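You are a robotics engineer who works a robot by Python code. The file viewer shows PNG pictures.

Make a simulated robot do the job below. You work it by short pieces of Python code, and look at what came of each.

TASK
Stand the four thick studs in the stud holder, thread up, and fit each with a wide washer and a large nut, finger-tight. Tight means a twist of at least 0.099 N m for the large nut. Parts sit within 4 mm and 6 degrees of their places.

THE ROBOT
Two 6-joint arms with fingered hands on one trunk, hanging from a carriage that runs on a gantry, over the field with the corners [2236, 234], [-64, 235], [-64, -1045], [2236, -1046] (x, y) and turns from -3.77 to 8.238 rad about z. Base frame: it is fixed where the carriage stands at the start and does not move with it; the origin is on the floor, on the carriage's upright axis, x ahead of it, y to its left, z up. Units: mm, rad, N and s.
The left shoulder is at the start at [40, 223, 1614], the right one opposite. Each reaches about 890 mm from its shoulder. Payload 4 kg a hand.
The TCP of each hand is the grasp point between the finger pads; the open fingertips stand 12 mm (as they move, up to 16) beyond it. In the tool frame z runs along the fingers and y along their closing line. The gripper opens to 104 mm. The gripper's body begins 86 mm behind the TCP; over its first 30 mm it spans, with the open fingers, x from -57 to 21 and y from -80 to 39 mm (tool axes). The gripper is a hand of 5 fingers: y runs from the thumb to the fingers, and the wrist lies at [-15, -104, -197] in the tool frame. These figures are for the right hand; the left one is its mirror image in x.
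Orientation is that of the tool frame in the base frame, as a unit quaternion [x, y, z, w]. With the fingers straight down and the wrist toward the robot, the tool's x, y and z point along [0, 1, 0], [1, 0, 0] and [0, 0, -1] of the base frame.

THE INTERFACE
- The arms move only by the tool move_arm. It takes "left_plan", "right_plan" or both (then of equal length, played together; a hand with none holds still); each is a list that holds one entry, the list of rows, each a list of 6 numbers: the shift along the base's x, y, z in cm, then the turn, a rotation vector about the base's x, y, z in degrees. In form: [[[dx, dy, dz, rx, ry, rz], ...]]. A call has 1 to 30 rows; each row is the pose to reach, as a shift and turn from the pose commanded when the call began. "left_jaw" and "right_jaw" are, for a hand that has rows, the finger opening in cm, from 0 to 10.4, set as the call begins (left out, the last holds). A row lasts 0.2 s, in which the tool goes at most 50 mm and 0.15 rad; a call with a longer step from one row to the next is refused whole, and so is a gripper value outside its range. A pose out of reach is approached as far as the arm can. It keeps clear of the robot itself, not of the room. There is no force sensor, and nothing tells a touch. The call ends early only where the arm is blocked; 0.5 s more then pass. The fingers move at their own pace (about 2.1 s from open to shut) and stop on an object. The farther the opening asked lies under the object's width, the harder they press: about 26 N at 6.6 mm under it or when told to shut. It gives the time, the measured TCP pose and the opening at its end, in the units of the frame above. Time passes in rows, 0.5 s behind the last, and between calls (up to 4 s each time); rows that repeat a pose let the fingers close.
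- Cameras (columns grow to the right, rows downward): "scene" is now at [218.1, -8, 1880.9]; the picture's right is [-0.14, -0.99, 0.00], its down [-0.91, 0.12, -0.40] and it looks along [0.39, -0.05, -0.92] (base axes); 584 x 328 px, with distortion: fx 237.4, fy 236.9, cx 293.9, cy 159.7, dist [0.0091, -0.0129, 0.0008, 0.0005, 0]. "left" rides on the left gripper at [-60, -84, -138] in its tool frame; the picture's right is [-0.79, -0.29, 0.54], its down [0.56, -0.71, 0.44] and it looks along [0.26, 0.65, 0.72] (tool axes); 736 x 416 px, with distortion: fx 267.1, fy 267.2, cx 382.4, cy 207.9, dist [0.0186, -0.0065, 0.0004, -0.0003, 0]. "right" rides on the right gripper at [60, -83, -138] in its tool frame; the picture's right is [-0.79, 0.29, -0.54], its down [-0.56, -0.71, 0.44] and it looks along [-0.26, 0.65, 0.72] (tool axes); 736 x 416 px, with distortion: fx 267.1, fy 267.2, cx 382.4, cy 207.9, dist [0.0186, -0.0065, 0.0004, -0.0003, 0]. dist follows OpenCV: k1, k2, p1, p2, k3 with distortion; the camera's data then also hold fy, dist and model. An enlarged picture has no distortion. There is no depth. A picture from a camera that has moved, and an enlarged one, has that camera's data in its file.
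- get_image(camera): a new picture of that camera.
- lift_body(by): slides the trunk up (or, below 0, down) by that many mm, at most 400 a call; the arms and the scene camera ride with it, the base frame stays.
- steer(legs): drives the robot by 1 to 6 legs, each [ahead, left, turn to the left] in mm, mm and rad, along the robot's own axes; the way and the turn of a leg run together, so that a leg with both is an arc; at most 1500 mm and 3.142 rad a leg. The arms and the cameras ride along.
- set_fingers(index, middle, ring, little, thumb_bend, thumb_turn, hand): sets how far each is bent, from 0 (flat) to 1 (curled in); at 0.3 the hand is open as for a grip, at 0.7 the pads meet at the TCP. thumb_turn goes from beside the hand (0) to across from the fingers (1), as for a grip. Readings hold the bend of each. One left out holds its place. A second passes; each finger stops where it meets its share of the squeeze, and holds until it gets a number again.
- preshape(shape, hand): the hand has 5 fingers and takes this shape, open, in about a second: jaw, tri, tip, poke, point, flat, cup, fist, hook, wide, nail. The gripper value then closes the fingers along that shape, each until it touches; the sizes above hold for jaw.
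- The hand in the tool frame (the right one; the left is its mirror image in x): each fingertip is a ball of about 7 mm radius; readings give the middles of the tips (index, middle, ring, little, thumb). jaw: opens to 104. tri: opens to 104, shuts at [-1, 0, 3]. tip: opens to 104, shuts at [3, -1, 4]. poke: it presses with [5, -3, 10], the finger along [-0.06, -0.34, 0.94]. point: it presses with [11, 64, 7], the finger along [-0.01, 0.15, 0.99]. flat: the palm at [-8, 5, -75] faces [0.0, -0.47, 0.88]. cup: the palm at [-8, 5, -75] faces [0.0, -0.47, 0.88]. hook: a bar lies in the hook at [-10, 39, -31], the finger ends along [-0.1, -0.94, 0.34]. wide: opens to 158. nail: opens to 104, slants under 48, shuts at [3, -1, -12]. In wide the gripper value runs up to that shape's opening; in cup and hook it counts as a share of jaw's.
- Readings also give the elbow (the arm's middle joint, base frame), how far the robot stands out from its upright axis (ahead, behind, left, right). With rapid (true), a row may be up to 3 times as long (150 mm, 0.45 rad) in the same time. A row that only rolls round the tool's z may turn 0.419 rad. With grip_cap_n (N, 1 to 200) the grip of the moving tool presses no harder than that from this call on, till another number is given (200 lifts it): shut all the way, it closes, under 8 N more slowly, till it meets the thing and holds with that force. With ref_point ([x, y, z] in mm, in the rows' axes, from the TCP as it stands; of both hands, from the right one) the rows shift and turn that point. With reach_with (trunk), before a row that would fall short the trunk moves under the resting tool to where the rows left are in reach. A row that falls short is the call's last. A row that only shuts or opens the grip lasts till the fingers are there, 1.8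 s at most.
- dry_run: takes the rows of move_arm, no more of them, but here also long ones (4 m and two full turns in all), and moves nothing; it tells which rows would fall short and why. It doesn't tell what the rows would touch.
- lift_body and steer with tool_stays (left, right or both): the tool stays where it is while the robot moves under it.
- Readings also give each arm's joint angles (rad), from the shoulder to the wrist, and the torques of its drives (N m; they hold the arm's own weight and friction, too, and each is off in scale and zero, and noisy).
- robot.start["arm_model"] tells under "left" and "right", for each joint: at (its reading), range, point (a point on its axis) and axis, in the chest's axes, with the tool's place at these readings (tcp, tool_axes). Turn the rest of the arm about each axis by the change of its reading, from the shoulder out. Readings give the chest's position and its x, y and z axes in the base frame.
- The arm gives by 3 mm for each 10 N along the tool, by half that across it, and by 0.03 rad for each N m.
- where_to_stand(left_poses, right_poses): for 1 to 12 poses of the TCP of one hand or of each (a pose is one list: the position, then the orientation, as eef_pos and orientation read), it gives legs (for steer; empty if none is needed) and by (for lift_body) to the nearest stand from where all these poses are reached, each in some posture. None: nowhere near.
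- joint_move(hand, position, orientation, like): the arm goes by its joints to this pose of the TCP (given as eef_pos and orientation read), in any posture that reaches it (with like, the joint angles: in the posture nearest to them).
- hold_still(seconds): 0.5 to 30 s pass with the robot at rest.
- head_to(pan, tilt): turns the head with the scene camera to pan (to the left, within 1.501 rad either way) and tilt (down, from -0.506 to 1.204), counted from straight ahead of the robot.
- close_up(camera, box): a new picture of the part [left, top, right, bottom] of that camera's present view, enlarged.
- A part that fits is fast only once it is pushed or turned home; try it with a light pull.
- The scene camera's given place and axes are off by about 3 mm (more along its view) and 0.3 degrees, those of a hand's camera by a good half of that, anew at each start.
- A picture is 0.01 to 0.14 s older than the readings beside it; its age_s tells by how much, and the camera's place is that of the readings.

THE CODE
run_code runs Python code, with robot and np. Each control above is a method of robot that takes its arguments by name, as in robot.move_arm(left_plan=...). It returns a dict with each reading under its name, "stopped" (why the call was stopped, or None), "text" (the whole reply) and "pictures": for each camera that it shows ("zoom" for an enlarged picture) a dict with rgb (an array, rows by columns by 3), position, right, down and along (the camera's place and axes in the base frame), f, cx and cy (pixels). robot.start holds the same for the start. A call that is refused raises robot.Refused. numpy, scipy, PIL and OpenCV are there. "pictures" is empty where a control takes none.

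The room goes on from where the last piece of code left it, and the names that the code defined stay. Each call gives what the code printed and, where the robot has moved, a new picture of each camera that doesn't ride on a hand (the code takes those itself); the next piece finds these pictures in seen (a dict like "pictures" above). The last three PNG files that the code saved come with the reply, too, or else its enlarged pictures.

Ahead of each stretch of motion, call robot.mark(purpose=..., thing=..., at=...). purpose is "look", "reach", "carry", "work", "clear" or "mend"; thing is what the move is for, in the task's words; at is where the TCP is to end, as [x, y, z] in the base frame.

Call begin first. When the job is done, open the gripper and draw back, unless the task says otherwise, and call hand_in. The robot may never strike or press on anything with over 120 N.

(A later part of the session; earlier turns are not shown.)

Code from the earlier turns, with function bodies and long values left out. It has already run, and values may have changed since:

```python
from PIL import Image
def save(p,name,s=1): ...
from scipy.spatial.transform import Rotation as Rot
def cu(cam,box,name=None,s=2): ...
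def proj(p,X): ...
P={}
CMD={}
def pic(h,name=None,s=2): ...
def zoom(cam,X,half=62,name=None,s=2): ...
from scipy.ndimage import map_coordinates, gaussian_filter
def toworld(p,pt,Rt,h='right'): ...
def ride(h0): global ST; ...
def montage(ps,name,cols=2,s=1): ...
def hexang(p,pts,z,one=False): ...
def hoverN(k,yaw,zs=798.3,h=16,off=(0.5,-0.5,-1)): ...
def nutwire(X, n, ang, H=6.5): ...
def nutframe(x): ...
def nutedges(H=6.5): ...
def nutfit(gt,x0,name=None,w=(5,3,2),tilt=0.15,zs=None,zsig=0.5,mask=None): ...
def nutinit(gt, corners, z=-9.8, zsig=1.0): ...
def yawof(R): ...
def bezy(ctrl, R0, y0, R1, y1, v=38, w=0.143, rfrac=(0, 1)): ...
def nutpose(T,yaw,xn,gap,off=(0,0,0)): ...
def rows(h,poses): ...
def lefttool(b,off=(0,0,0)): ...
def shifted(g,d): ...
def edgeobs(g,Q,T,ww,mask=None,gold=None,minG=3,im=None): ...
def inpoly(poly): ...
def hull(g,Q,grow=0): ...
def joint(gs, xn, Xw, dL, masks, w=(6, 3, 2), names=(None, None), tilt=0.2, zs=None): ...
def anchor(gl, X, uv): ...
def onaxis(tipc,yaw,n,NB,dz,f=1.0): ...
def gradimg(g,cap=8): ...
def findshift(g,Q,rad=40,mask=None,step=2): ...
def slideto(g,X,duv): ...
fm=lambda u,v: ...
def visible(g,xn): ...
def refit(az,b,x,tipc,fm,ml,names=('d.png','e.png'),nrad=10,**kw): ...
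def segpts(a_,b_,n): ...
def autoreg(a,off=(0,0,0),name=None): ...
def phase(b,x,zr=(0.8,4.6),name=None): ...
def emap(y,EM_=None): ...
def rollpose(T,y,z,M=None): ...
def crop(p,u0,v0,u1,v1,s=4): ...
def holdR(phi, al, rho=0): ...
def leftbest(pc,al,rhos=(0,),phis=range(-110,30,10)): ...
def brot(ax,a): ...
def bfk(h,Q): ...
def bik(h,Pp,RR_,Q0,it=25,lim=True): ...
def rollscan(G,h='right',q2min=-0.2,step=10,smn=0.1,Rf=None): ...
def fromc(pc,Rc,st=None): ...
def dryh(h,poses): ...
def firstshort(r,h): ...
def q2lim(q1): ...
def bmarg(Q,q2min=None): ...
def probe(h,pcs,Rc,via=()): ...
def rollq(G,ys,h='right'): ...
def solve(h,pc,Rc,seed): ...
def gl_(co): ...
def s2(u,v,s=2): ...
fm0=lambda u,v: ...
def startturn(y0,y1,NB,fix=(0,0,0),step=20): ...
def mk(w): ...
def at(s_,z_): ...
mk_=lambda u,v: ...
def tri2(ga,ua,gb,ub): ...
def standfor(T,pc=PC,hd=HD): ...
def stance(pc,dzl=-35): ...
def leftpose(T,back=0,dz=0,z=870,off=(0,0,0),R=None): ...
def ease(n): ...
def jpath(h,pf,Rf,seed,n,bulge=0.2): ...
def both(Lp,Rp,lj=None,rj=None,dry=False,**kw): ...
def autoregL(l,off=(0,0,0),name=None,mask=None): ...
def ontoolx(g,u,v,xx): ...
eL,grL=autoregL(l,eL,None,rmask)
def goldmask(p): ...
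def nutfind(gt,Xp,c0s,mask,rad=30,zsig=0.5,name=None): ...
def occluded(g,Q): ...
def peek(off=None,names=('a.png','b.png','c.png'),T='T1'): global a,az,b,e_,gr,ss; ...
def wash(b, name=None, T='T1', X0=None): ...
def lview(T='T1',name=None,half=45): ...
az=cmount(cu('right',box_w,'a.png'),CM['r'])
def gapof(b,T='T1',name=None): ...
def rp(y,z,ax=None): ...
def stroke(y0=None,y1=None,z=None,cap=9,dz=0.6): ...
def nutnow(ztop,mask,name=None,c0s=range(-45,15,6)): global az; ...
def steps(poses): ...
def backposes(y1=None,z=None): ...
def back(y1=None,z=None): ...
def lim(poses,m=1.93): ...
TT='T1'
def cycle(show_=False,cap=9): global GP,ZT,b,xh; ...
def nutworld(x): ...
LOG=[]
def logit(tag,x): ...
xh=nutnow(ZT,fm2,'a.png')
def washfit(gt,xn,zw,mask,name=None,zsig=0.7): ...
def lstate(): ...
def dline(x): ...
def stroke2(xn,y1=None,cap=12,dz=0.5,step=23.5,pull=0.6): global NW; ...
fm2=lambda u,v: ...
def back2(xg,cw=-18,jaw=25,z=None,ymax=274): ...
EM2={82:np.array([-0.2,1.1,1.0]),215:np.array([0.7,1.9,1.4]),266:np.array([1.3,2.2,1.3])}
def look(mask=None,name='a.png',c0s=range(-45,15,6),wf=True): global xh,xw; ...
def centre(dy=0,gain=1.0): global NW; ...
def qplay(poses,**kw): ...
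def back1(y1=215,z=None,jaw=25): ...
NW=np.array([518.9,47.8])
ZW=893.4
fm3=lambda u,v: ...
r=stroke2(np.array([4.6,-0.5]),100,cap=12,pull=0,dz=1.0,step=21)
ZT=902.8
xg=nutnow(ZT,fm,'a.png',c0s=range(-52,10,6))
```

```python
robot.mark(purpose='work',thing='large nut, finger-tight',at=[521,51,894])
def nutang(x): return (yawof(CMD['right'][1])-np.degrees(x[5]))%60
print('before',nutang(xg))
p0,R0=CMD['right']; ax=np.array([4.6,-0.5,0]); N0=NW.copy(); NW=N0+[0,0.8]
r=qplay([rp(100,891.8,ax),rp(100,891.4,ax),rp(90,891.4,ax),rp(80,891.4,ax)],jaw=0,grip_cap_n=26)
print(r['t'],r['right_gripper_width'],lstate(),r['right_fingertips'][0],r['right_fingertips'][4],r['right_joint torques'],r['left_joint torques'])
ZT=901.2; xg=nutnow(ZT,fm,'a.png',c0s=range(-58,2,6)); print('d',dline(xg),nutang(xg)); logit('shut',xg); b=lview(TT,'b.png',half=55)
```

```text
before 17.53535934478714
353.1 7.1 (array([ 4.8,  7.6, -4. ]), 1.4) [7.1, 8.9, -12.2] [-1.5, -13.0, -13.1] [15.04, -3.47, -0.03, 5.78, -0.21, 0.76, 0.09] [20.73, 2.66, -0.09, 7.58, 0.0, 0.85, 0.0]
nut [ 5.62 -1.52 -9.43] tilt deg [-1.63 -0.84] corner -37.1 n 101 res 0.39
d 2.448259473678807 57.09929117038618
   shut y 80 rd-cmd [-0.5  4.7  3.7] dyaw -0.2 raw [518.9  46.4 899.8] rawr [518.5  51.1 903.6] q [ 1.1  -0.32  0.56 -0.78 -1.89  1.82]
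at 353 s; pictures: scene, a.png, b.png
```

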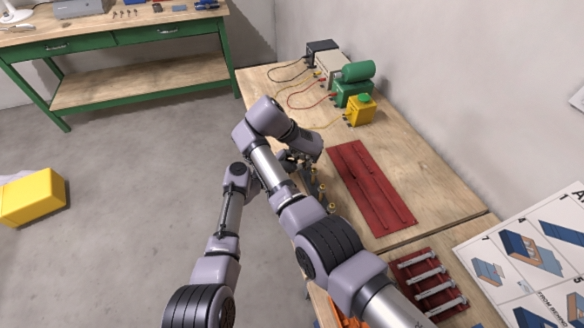

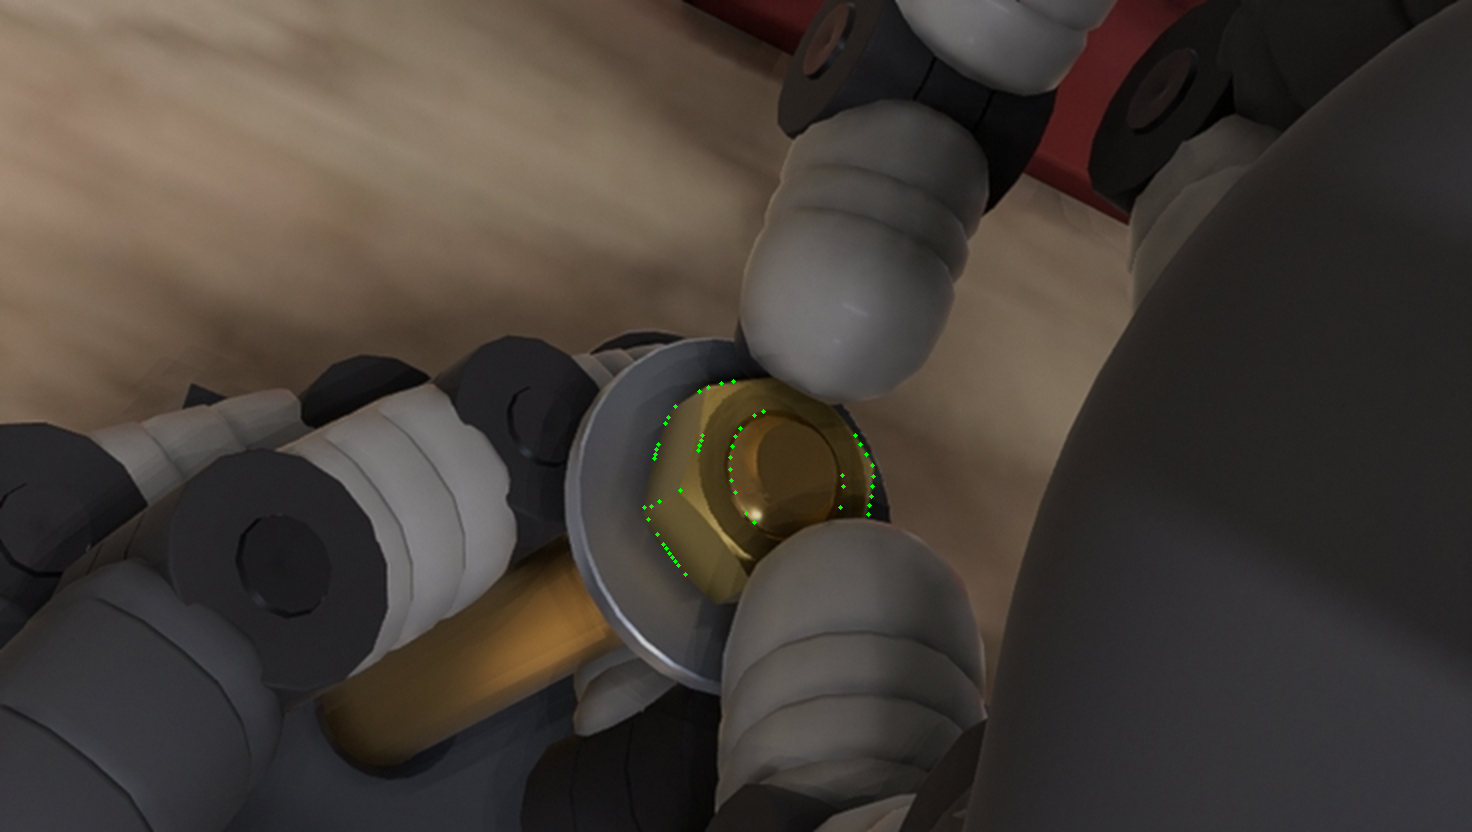

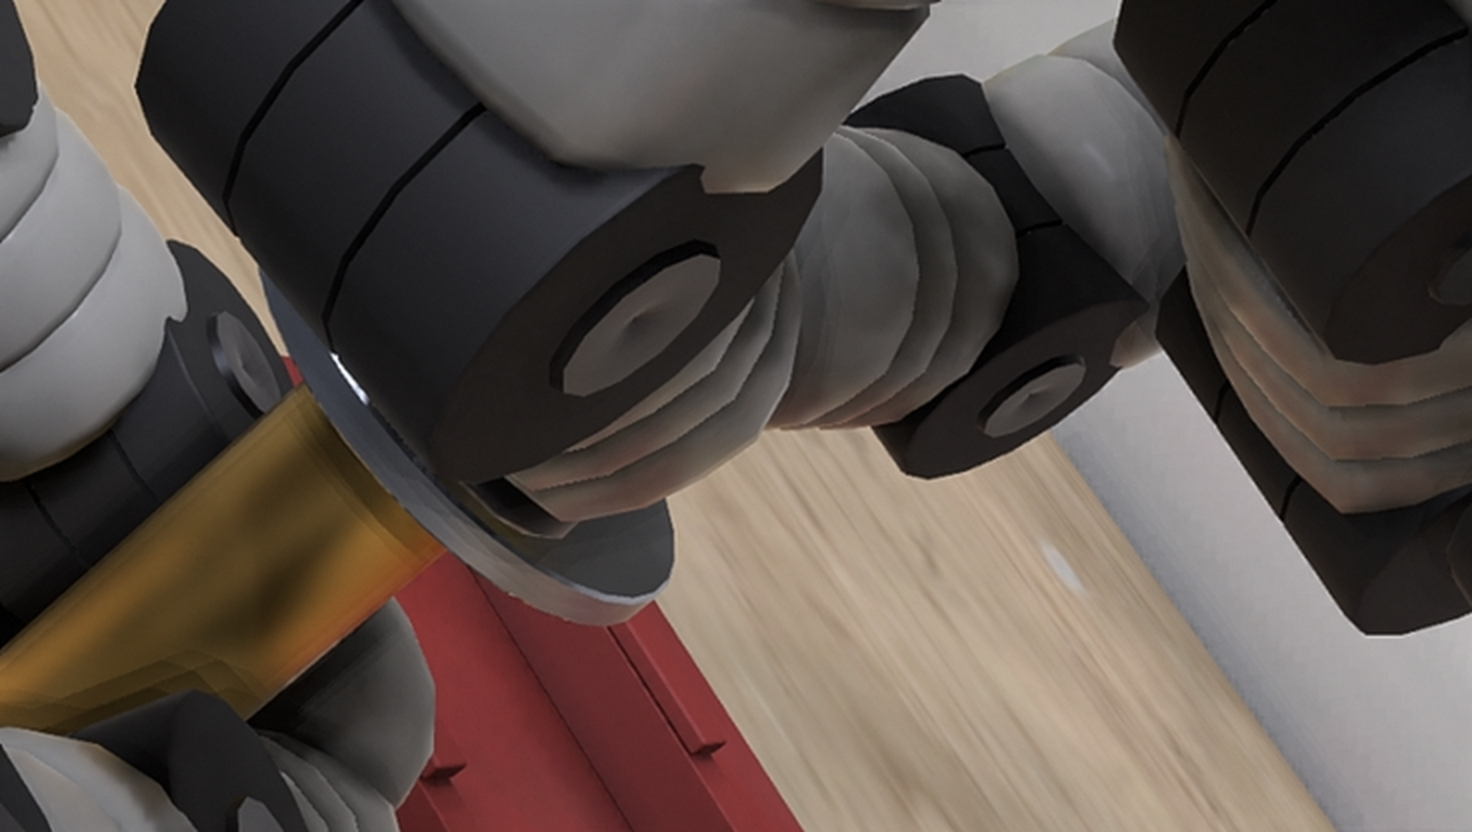

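```python
save(az,'prev_a.png',2)
ZT=902.7; NW=np.array([519.2,47.8]); AXP=np.array([4.2,-0.6,0])
r=back1(217,z=893.8,jaw=22); print(r['t'],r['right_gripper_width'],lstate()); look(fm3); print(nutang(xh)); logit('open',xh); b=lview(TT,'b.png',half=55)
ss=zoom('scene',P['T1']+[0,-5,-10],20,'c.png')
```

```text
355.8 23.2 (array([ 5.4,  7.6, -3.9]), 1.4)
nut [ 4.62 -0.08 -8.86] tilt deg [0.85 1.43] corner -21.2 n 169 res 0.1
   washer [ 4.53  0.47 -1.18] prior z -2.2 nut top above washer 7.04 n 82 res 0.45
   d 1.11 NW by nut [519.4  47.4]
58.195679739522646
   open y 217 rd-cmd [0.5 0.8 1.6] dyaw 0.3 raw [518.7  45.5 901.5] rawr [519.2  46.3 903.1] q [ 0.81 -0.04  1.38  0.37 -1.66 -0.56]
at 356 s; pictures: scene, a.png, b.png, c.png
```

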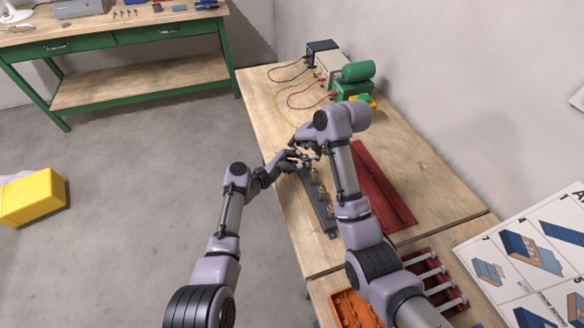

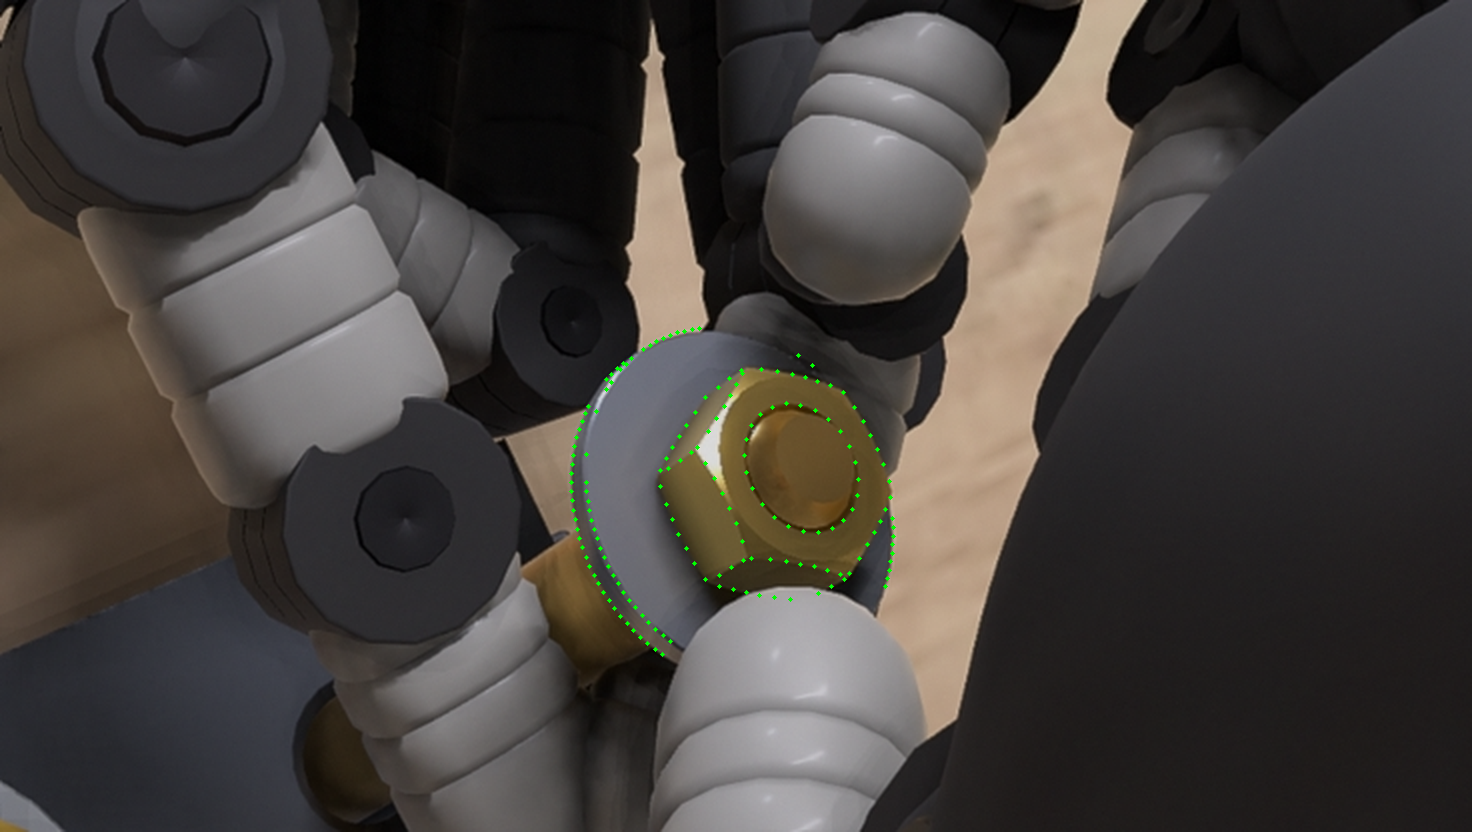

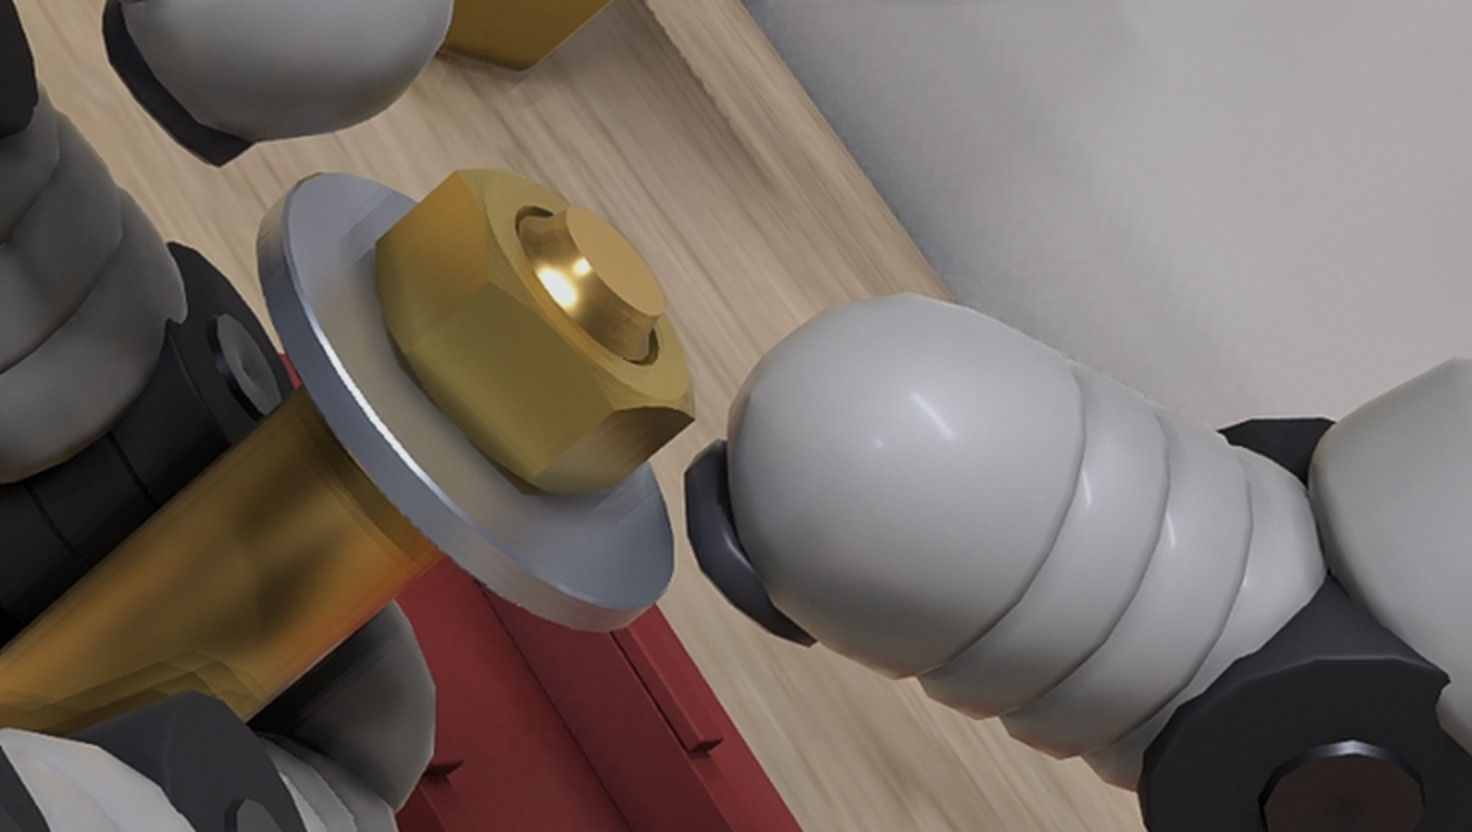

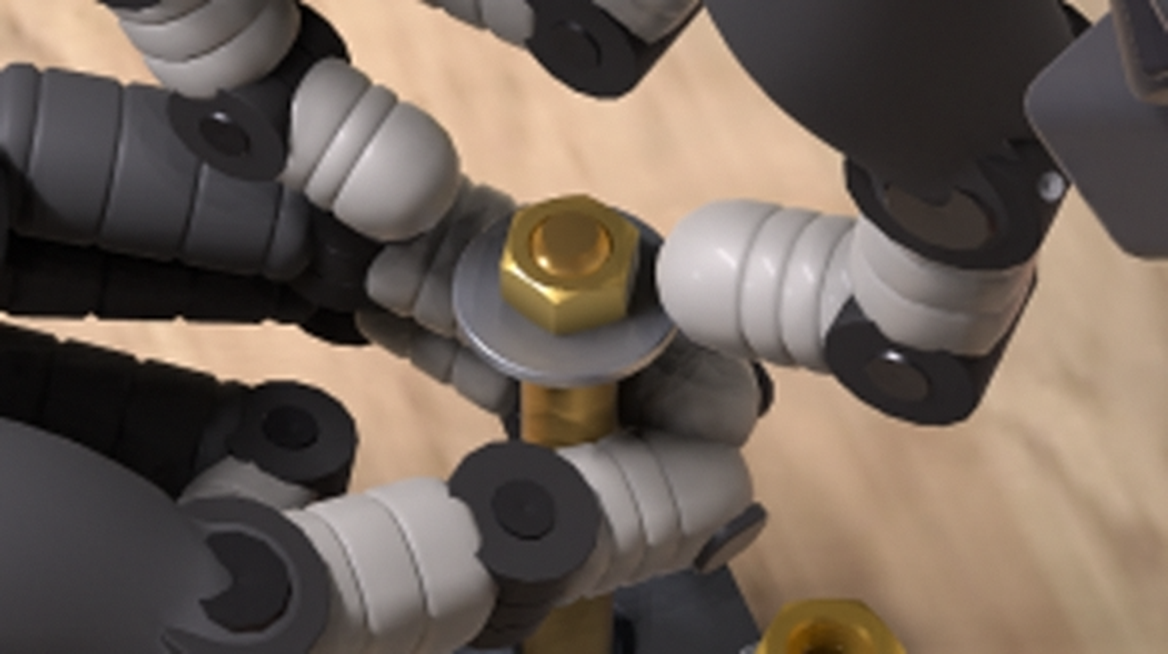

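```python
def tipview(name):
    full=pic('left'); return cu('left',TB,name)
# box around the stud tip in the left camera
pL,RL_=CMD['left']; full=toworld(pic('left'),pL+eL,RL_,'left'); u,v=proj(full,P[TT]+[0,0,-2])[0]; s_=110/1472
cu_,cv_=u+(560-736)*s_,v+(320-416)*s_; TB=[round(cu_-26),round(cv_-15),round(cu_+26),round(cv_+15)]
t0=tipview('a.png')
ax=np.array([4.5,-0.4,0]); NW=nutworld(ax)
r=qplay([rp(217,893.2,ax),rp(217,892.2,ax)]+[rp(y,892.0,ax) for y in(203,189,175,161)],jaw=0,grip_cap_n=26)
print(r['t'],r['right_gripper_width'],lstate(),r['right_fingertips'][0],r['right_fingertips'][4],r['right_joint torques'],r['left_joint torques'])
ZT=901.7; xg=nutnow(ZT,fm,'c.png',c0s=range(-58,2,6)); print('d',dline(xg),nutang(xg)); logit('shut',xg); t1=tipview('b.png')
```

```text
358.4 5.7 (array([ 5.4,  8. , -3.9]), 0.9) [6.7, 8.4, -10.7] [-3.4, -12.6, -12.5] [12.77, -3.1, 0.27, 5.4, -0.94, -0.29, 0.03] [20.91, 4.2, -0.04, 8.48, -0.26, 1.92, 0.08]
nut [ 3.11 -1.22 -9.48] tilt deg [-1.76 -4.59] corner -33.1 n 91 res 0.38
d -0.04578139564774941 14.132228222992126
   shut y 161 rd-cmd [-1.   2.6  3.1] dyaw -0.1 raw [520.5  47.1 900.2] rawr [519.5  49.7 903.4] q [ 0.72 -0.27  1.4  -0.43 -1.5   0.28]
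at 358 s; pictures: scene, a.png, c.png, b.png
```

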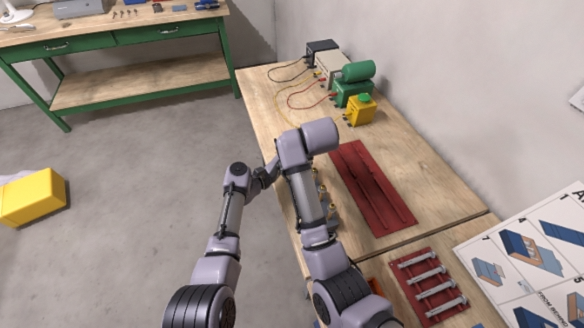

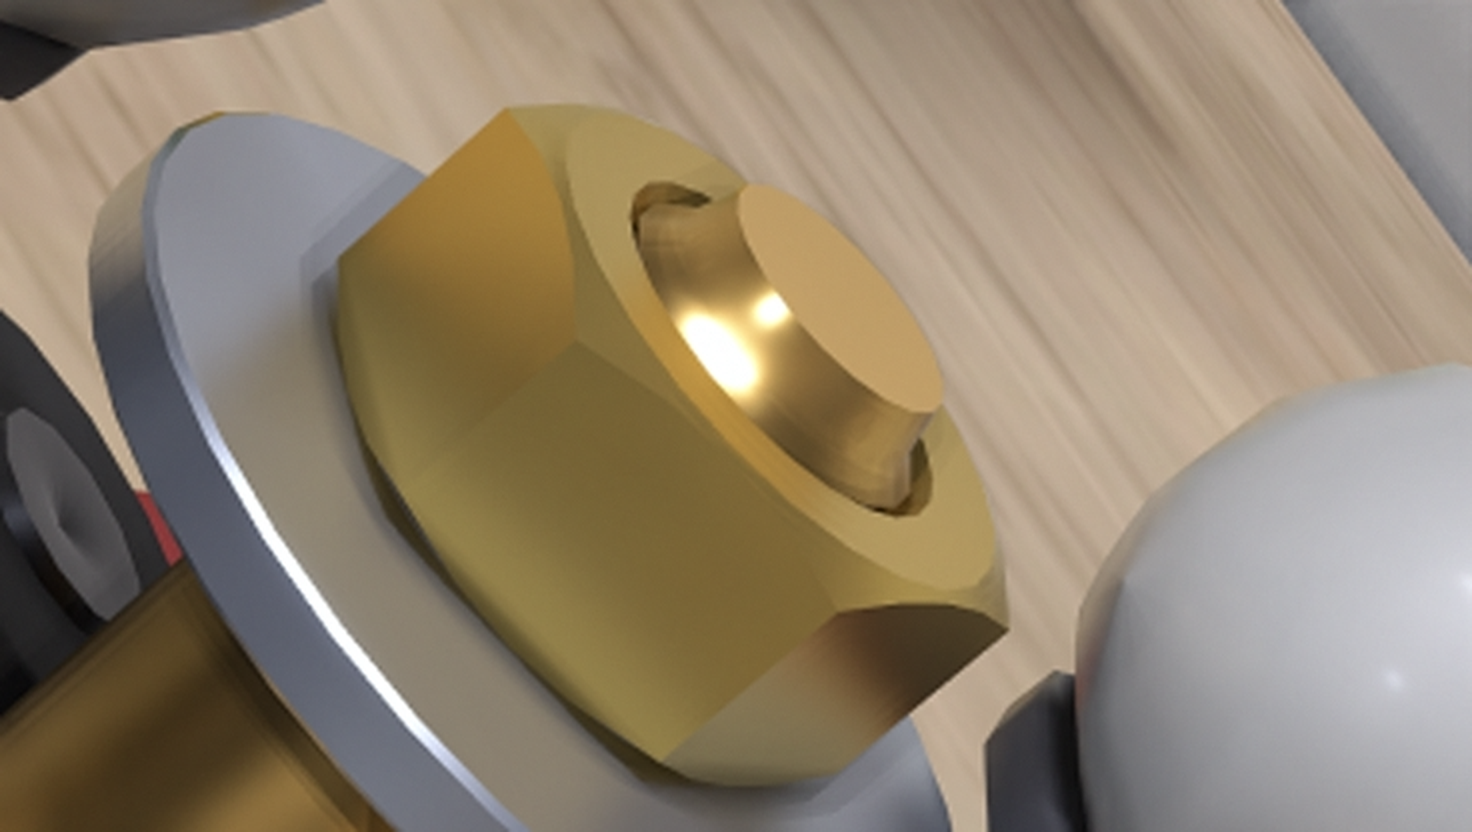

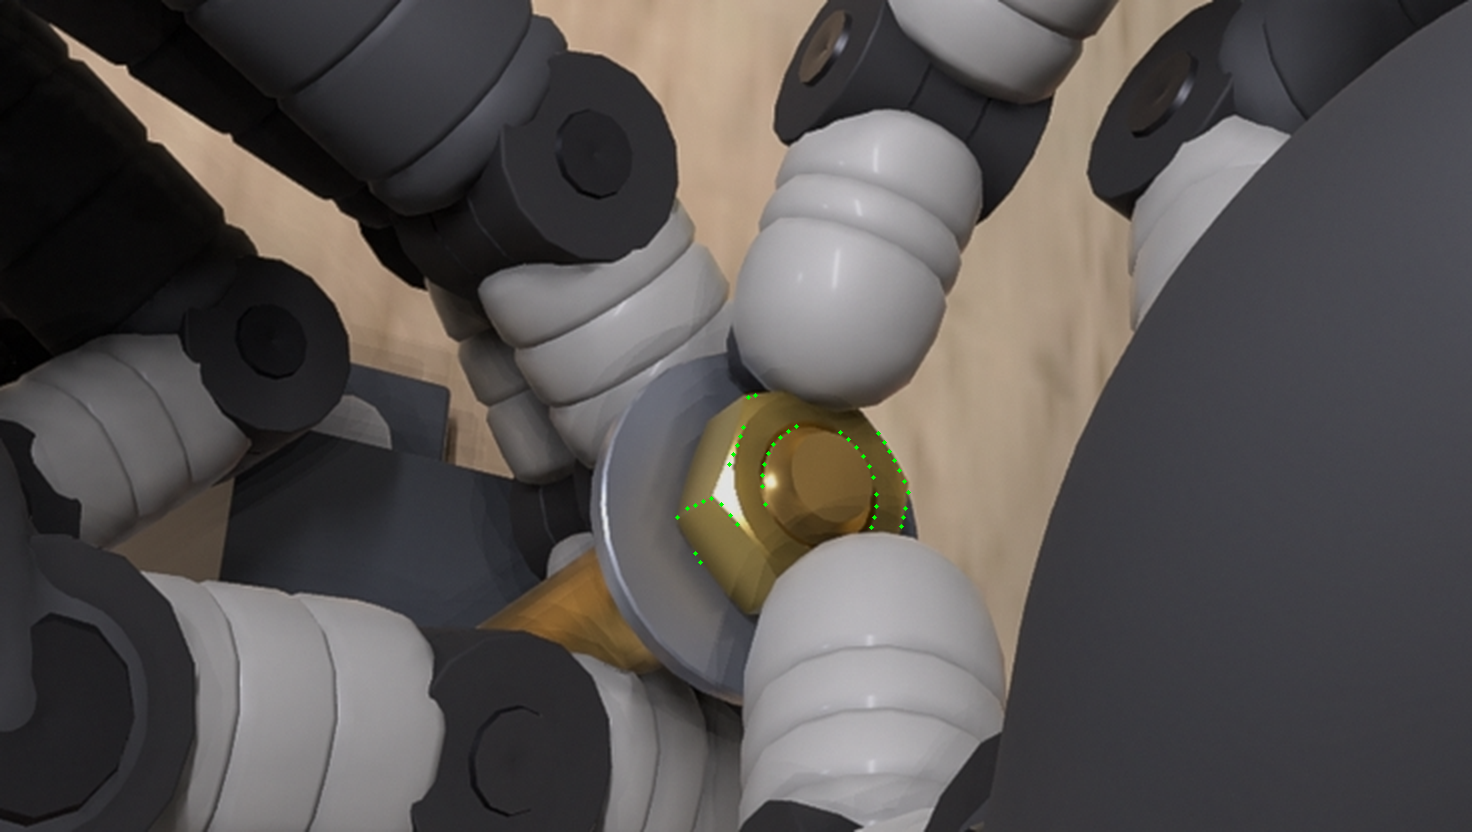

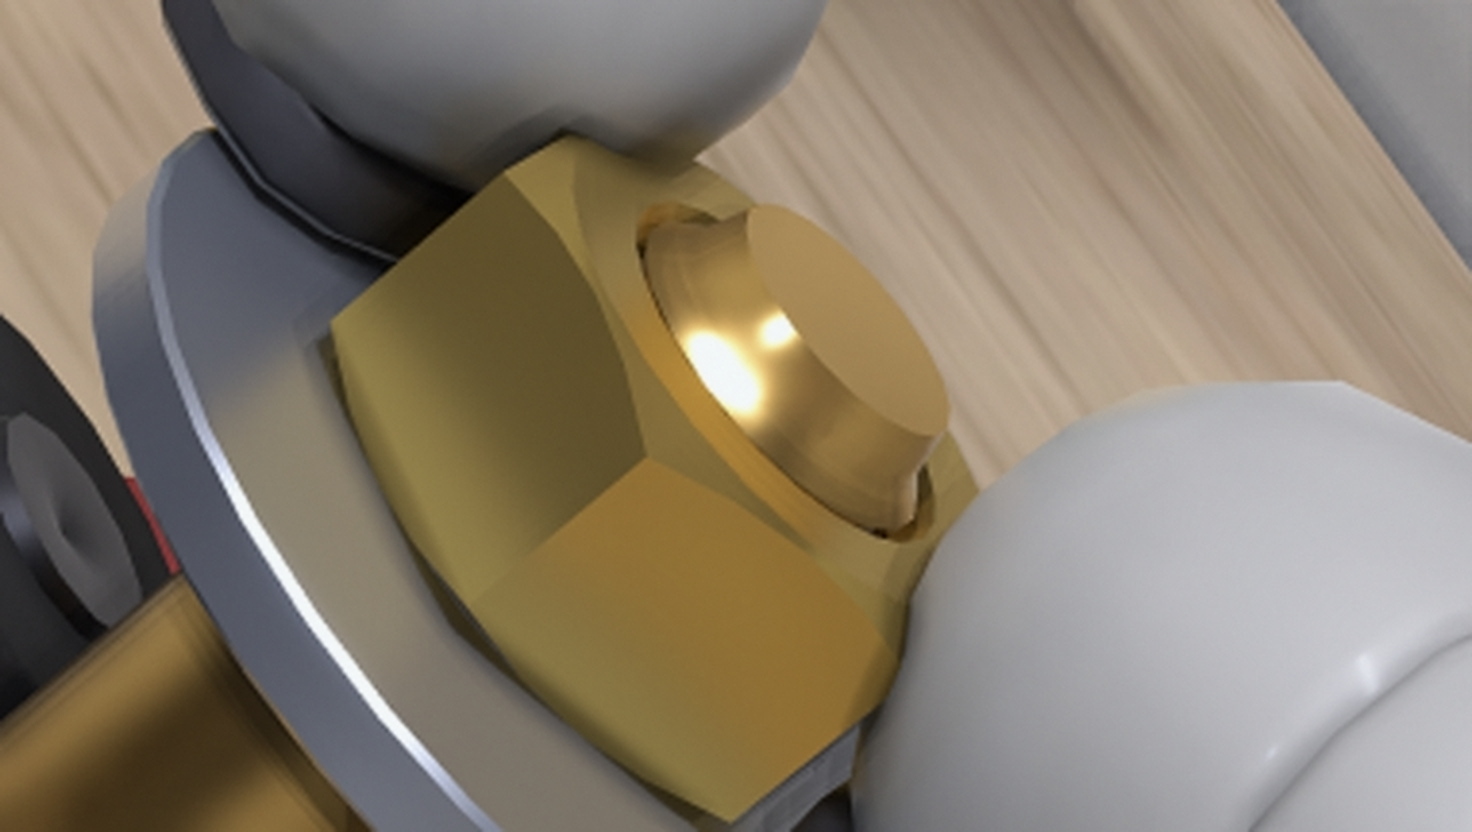

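```python
def rect(t,c,ang=-36.5,W=700,H=700):
    im=Image.fromarray(t['rgb']).resize((1472,832),Image.LANCZOS); a=np.radians(ang); up=np.array([np.cos(a),np.sin(a)]); lat=np.array([-up[1],up[0]])
    yy,xx=np.mgrid[0:H,0:W]; pts=np.array(c)+(xx-W/2)[...,None]*lat-(yy-150)[...,None]*up; A=np.asarray(im).astype(float)
    return np.stack([map_coordinates(A[...,k],[pts[...,1],pts[...,0]],order=1) for k in range(3)],-1).astype(np.uint8)
from PIL import Image
A=rect(t0,(842,298)); B=rect(t1,(849,320))
Image.fromarray(np.concatenate([A,B],1)).save('a.png')
for I in(A,B):
    pr=I[:,335:365].astype(float).mean(1); g=gaussian_filter(np.linalg.norm(np.gradient(pr,axis=0),axis=1),1.5)
    from scipy.signal import find_peaks
    pk,_=find_peaks(g,prominence=0.5); print([(int(k),round(g[k],1)) for k in pk])
```

```text
[(4, np.float64(3.1)), (17, np.float64(3.1)), (36, np.float64(2.3)), (44, np.float64(2.7)), (56, np.float64(1.3)), (64, np.float64(1.5)), (83, np.float64(1.8)), (105, np.float64(4.8)), (198, np.float64(11.1)), (258, np.float64(9.4)), (300, np.float64(32.0)), (332, np.float64(8.9)), (347, np.float64(2.9)), (555, np.float64(0.7)), (617, np.float64(5.1)), (630, np.float64(8.6)), (639, np.float64(10.9)), (651, np.float64(4.3))]
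[(13, np.float64(2.7)), (41, np.float64(3.7)), (82, np.float64(1.1)), (102, np.float64(6.8)), (197, np.float64(5.0)), (260, np.float64(8.8)), (303, np.float64(32.7)), (337, np.float64(6.4)), (385, np.float64(1.3)), (481, np.float64(0.7)), (628, np.float64(19.1)), (636, np.float64(4.4)), (652, np.float64(11.8))]
at 358 s; pictures: a.png
```

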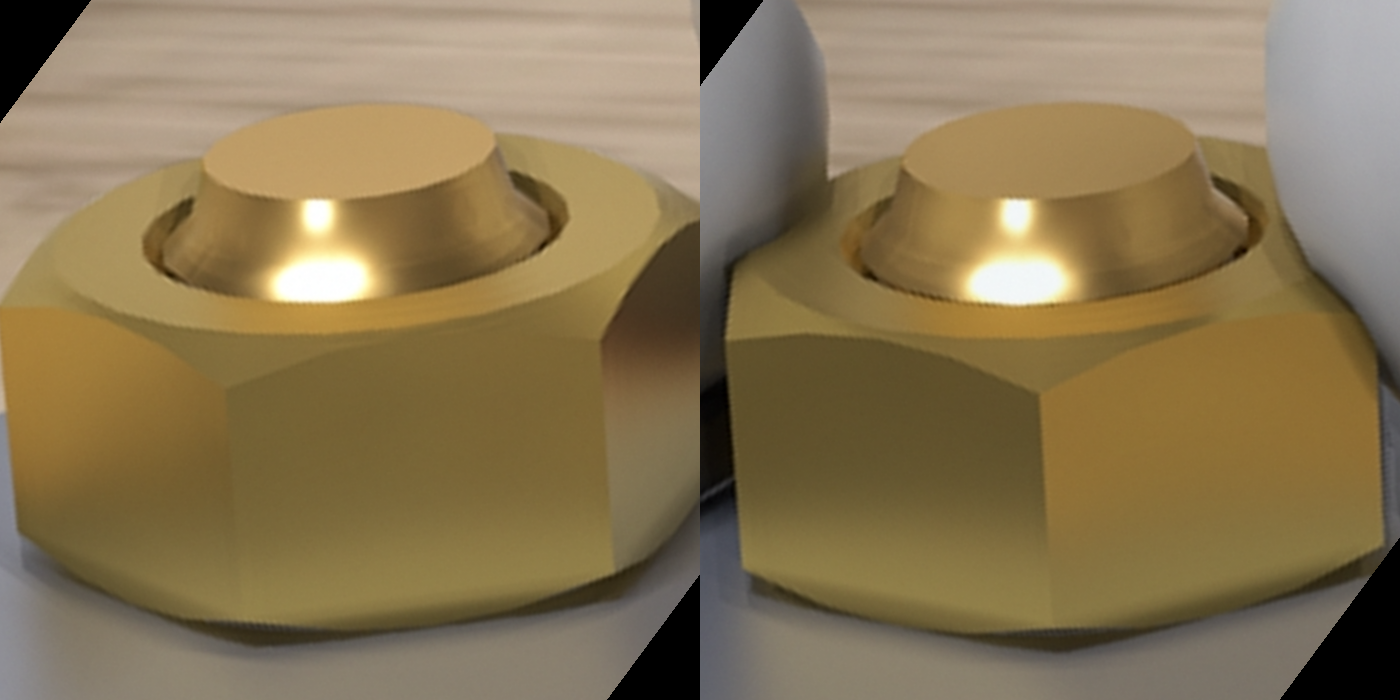

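```python
r=qplay([rp(y,892.0,ax) for y in(150,140,130)])
print(r['t'],r['right_gripper_width'],lstate(),r['right_fingertips'][0],r['right_fingertips'][4],r['right_joint torques'],r['left_joint torques'])
xg=nutnow(ZT,fm,'c.png',c0s=range(-58,2,6)); print('d',dline(xg),nutang(xg)); logit('shut',xg); t2=tipview('b.png')
```

```text
359.4 3.4 (array([ 4.7,  8.9, -2.4]), 0.9) [6.8, 6.5, -12.3] [-3.6, -9.2, -15.1] [14.36, -7.32, 0.19, 5.07, 0.66, 0.46, 0.14] [20.34, 2.54, 0.07, 8.22, -0.13, 1.38, 0.07]
nut [ 6.88 -2.1  -9.87] tilt deg [2.51 4.23] corner -55.0 n 96 res 0.35
d 3.8189742584029185 4.9687892706002685
   shut y 130 rd-cmd [-0.2  7.   2.4] dyaw -0.0 raw [518.7  43.4 900.7] rawr [518.6  50.4 903.1] q [ 0.78 -0.33  1.2  -0.77 -1.57  0.83]
at 359 s; pictures: scene, c.png, b.png
```

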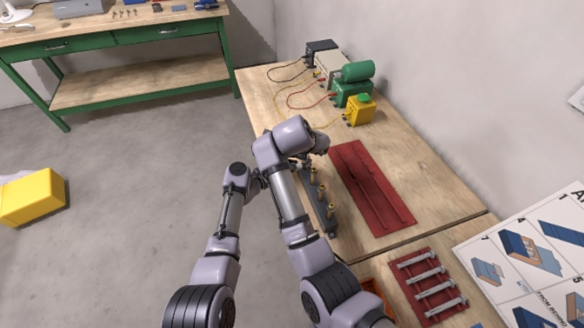

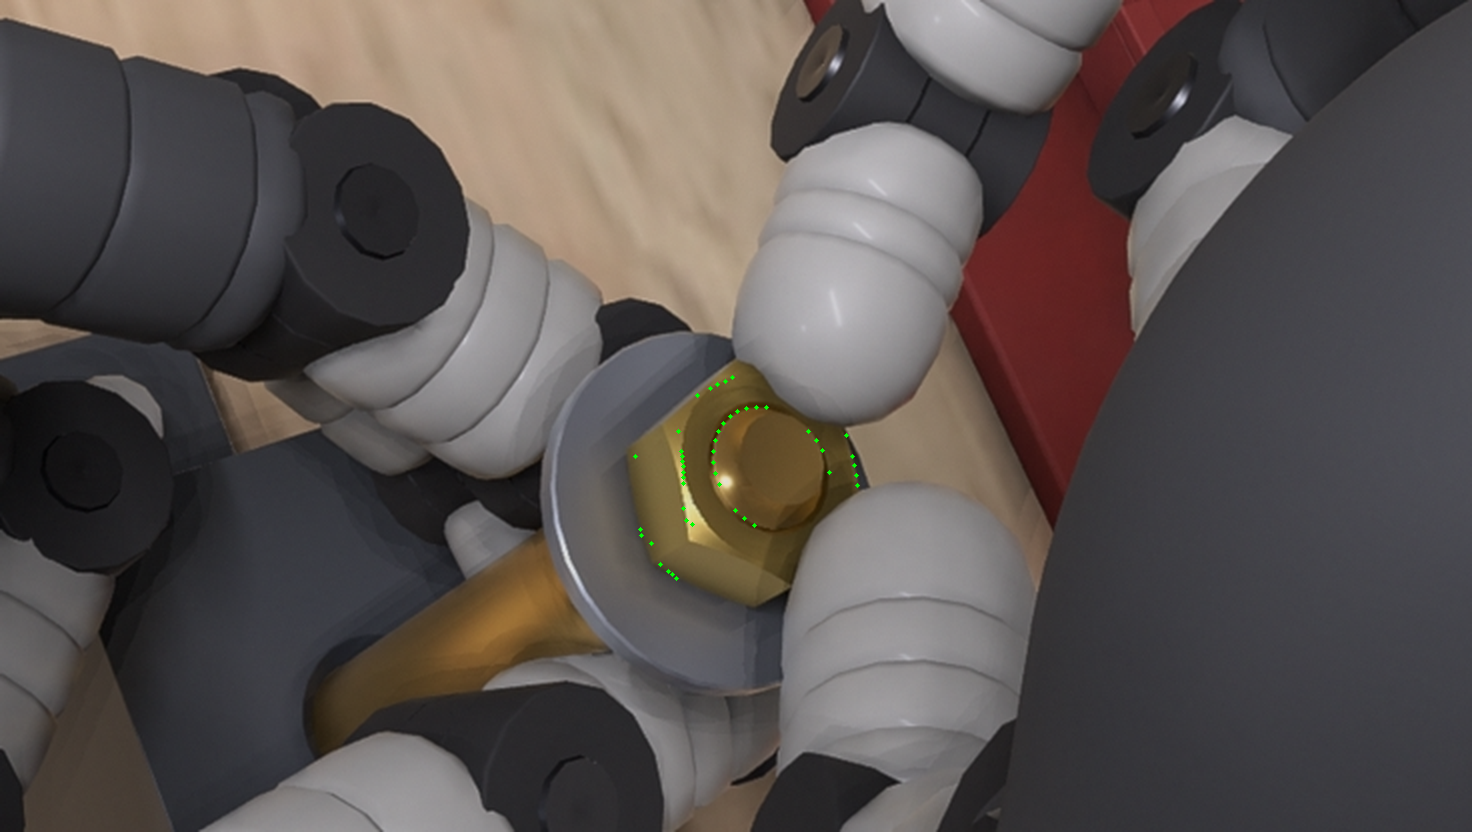

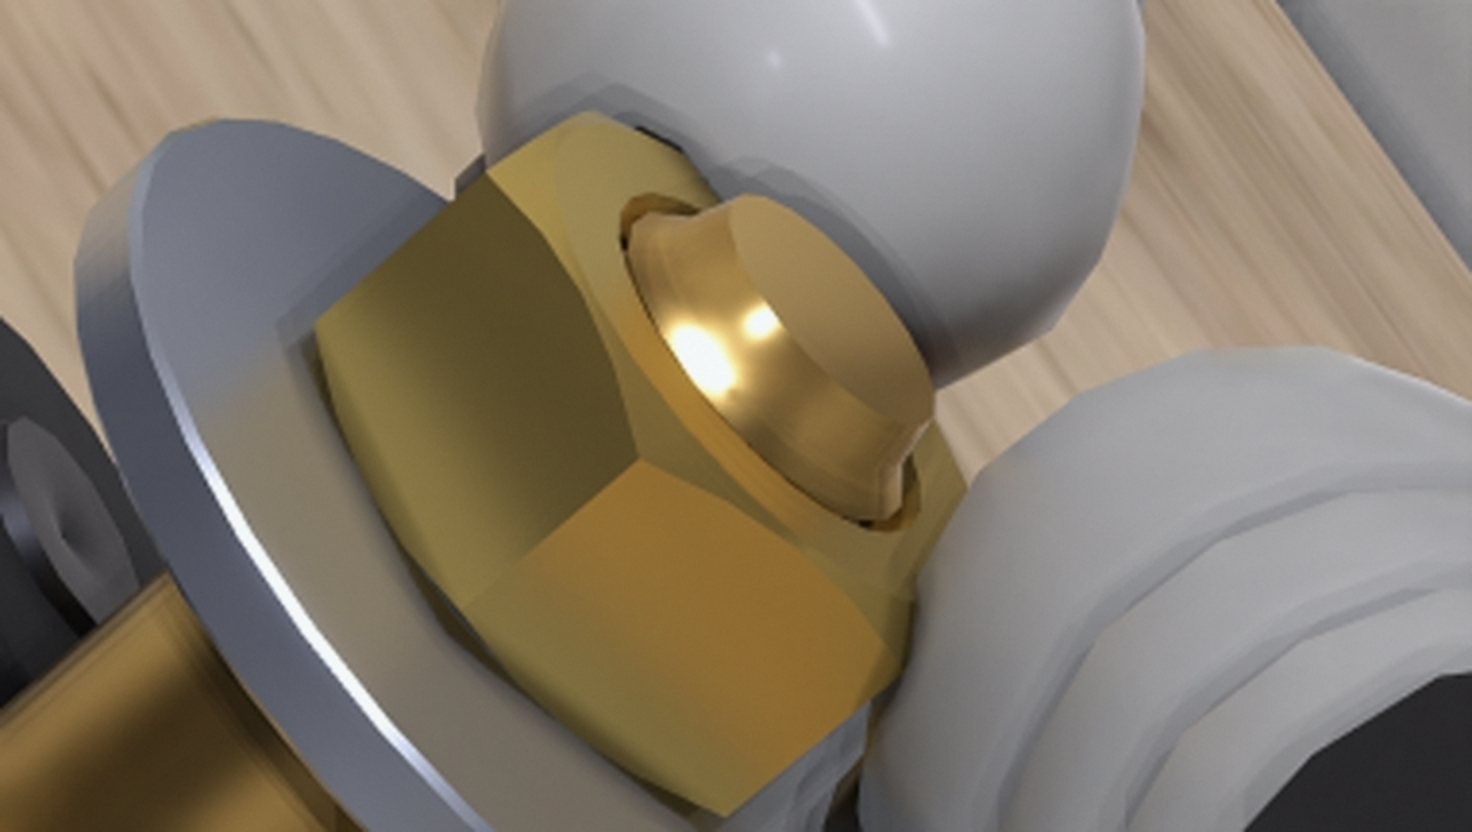

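```python
am=robot.start['arm_model']['right']; print(am)
for L_ in LOG:
    Rr=Rot.from_quat(L_['right_orientation']).as_matrix(); print(L_['t'],round(yawof(Rr)%360),L_['right_gripper_width'],L_['right_joint torques'],L_['right_fingertips'][4],L_['right_fingertips'][0])
for k in range(4):
    g=robot.get_image(camera='scene'); print(g.get('t'),g.get('right_joint torques'))
```

```text
{'at': [0.65083, -0.11938, 0.0, 0.42272, 2.8599, 0.44314, -2.8852], 'range': [[-1.15192, 2.96706], [-0.40143, 2.56563], [0.0, 0.0], [0.03491, 2.51327], [-2.86234, 2.86234], [-2.00713, 2.00713], [-3.00197, 3.00197]], 'point': [[40.0, -152.4, 0.0], [40.0, -223.0, 0.0], [102.1, -210.7, -81.5], [271.1, -182.0, -253.5], [343.1, -169.8, -326.7], [514.2, -86.5, -435.3], [547.3, -86.5, -479.2]], 'axis': [[0.0, -1.0, 0.0], [-0.7956, 0.0, -0.6058], [0.0, 0.0, 0.0], [0.0721, -0.9929, -0.0947], [0.875, 0.1085, -0.4718], [-0.2023, 0.9673, -0.1527], [0.6018, -0.0002, -0.7986]], 'slides': [False, False, False, False, False, False, False], 'tcp': [618.6, -71.5, -632.6], 'tool_axes': [[0.0001, 1.0, -0.0001], [1.0, -0.0001, 0.0], [0.0, -0.0001, -1.0]]}
320.6 262 24.6 [16.92, -0.11, 0.35, 7.01, -0.16, 0.21, 0.07] [-0.8, -18.2, -13.6] [8.7, 18.0, -11.5]
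323.9 78 0.0 [16.03, -1.76, 0.31, 5.85, -1.95, -2.85, -0.21] [0.6, -6.5, -13.4] [5.7, 0.2, -11.1]
326.1 215 27.3 [15.48, -0.18, 0.04, 6.4, -0.31, 0.59, 0.1] [0.1, -21.2, -12.9] [8.0, 18.7, -10.9]
327.7 245 27.3 [17.18, -0.3, 0.12, 6.83, -0.22, 0.38, 0.03] [0.1, -21.2, -12.9] [8.0, 18.7, -10.9]
330.6 80 6.3 [15.57, -4.04, -0.05, 6.44, -0.7, -0.38, -0.05] [-0.7, -12.8, -13.3] [7.0, 7.5, -11.3]
334.3 266 26.8 [16.9, 0.11, 0.29, 7.19, -0.18, 0.17, 0.07] [1.4, -21.6, -12.7] [7.9, 19.3, -12.0]
334.9 266 26.8 [17.81, -0.55, 0.32, 6.41, -0.13, 0.08, 0.08] [1.4, -21.6, -12.7] [7.9, 19.3, -12.0]
338.1 80 8.7 [15.93, -2.68, 0.26, 5.69, -0.74, -0.22, -0.07] [-0.3, -13.9, -14.2] [6.6, 8.6, -11.8]
342.1 264 25.5 [17.41, -0.38, 0.18, 6.97, -0.19, 0.22, 0.1] [0.1, -20.2, -13.3] [8.1, 19.5, -11.8]
345.4 80 7.5 [16.28, -3.78, -0.21, 6.29, -0.48, 0.15, -0.01] [-0.1, -12.8, -13.2] [7.6, 9.6, -12.2]
348.1 215 25.5 [15.14, -0.1, 0.06, 6.46, -0.31, 0.5, 0.13] [0.2, -21.7, -12.1] [8.4, 19.2, -12.2]
349.3 261 19.1 [17.68, -0.6, -0.2, 7.01, -0.19, 0.21, 0.0] [1.3, -19.0, -12.9] [7.2, 15.7, -12.0]
351.9 100 8.6 [14.54, -3.99, 0.1, 5.51, -0.28, 0.53, 0.04] [-1.5, -13.0, -13.1] [6.9, 8.9, -13.4]
353.1 80 7.1 [15.04, -3.47, -0.03, 5.78, -0.21, 0.76, 0.09] [-1.5, -13.0, -13.1] [7.1, 8.9, -12.2]
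355.8 217 23.2 [16.3, -0.31, 0.06, 6.64, -0.4, 0.51, 0.08] [0.8, -19.0, -13.2] [8.0, 18.5, -12.0]
358.4 161 5.7 [12.77, -3.1, 0.27, 5.4, -0.94, -0.29, 0.03] [-3.4, -12.6, -12.5] [6.7, 8.4, -10.7]
359.4 130 3.4 [14.36, -7.32, 0.19, 5.07, 0.66, 0.46, 0.14] [-3.6, -9.2, -15.1] [6.8, 6.5, -12.3]
None None
None None
None None
None None
at 359 s; pictures: none, as the robot has not moved
```

```python
NW=np.array([518.8,49.3]); ZT=902.5
p0,R0=CMD['right']
r=qplay([(p0,R0),rp(128,893.4),rp(120,893.6),rp(113,893.6)],jaw=21); print(r['t'],r['right_gripper_width'],lstate(),r['right_joint torques'],r['right_fingertips'][4])
look(fm3); print(nutang(xh)); logit('open',xh); t3=tipview('b.png')
```

```text
361.3 21.5 (array([ 4.9,  8.9, -2.2]), 1.0) [15.51, -2.72, -0.06, 6.33, -1.37, 0.26, 0.04] [1.7, -18.4, -13.1]
nut [ 3.33 -0.61 -9.35] tilt deg [-1.22 -1.5 ] corner -24.4 n 147 res 0.29
   washer [ 3.37 -1.48 -3.79] prior z -2.6 nut top above washer 6.35 n 99 res 0.22
   d 0.0 NW by nut [519.6  49.6]
17.369428914915744
   open y 113 rd-cmd [0.8 3.3 0.2] dyaw -0.0 raw [519.6  48.3 901.9] rawr [520.4  51.6 902.1] q [ 0.85 -0.34  1.03 -0.85 -1.68  1.15]
at 361 s; pictures: scene, a.png, b.png
```

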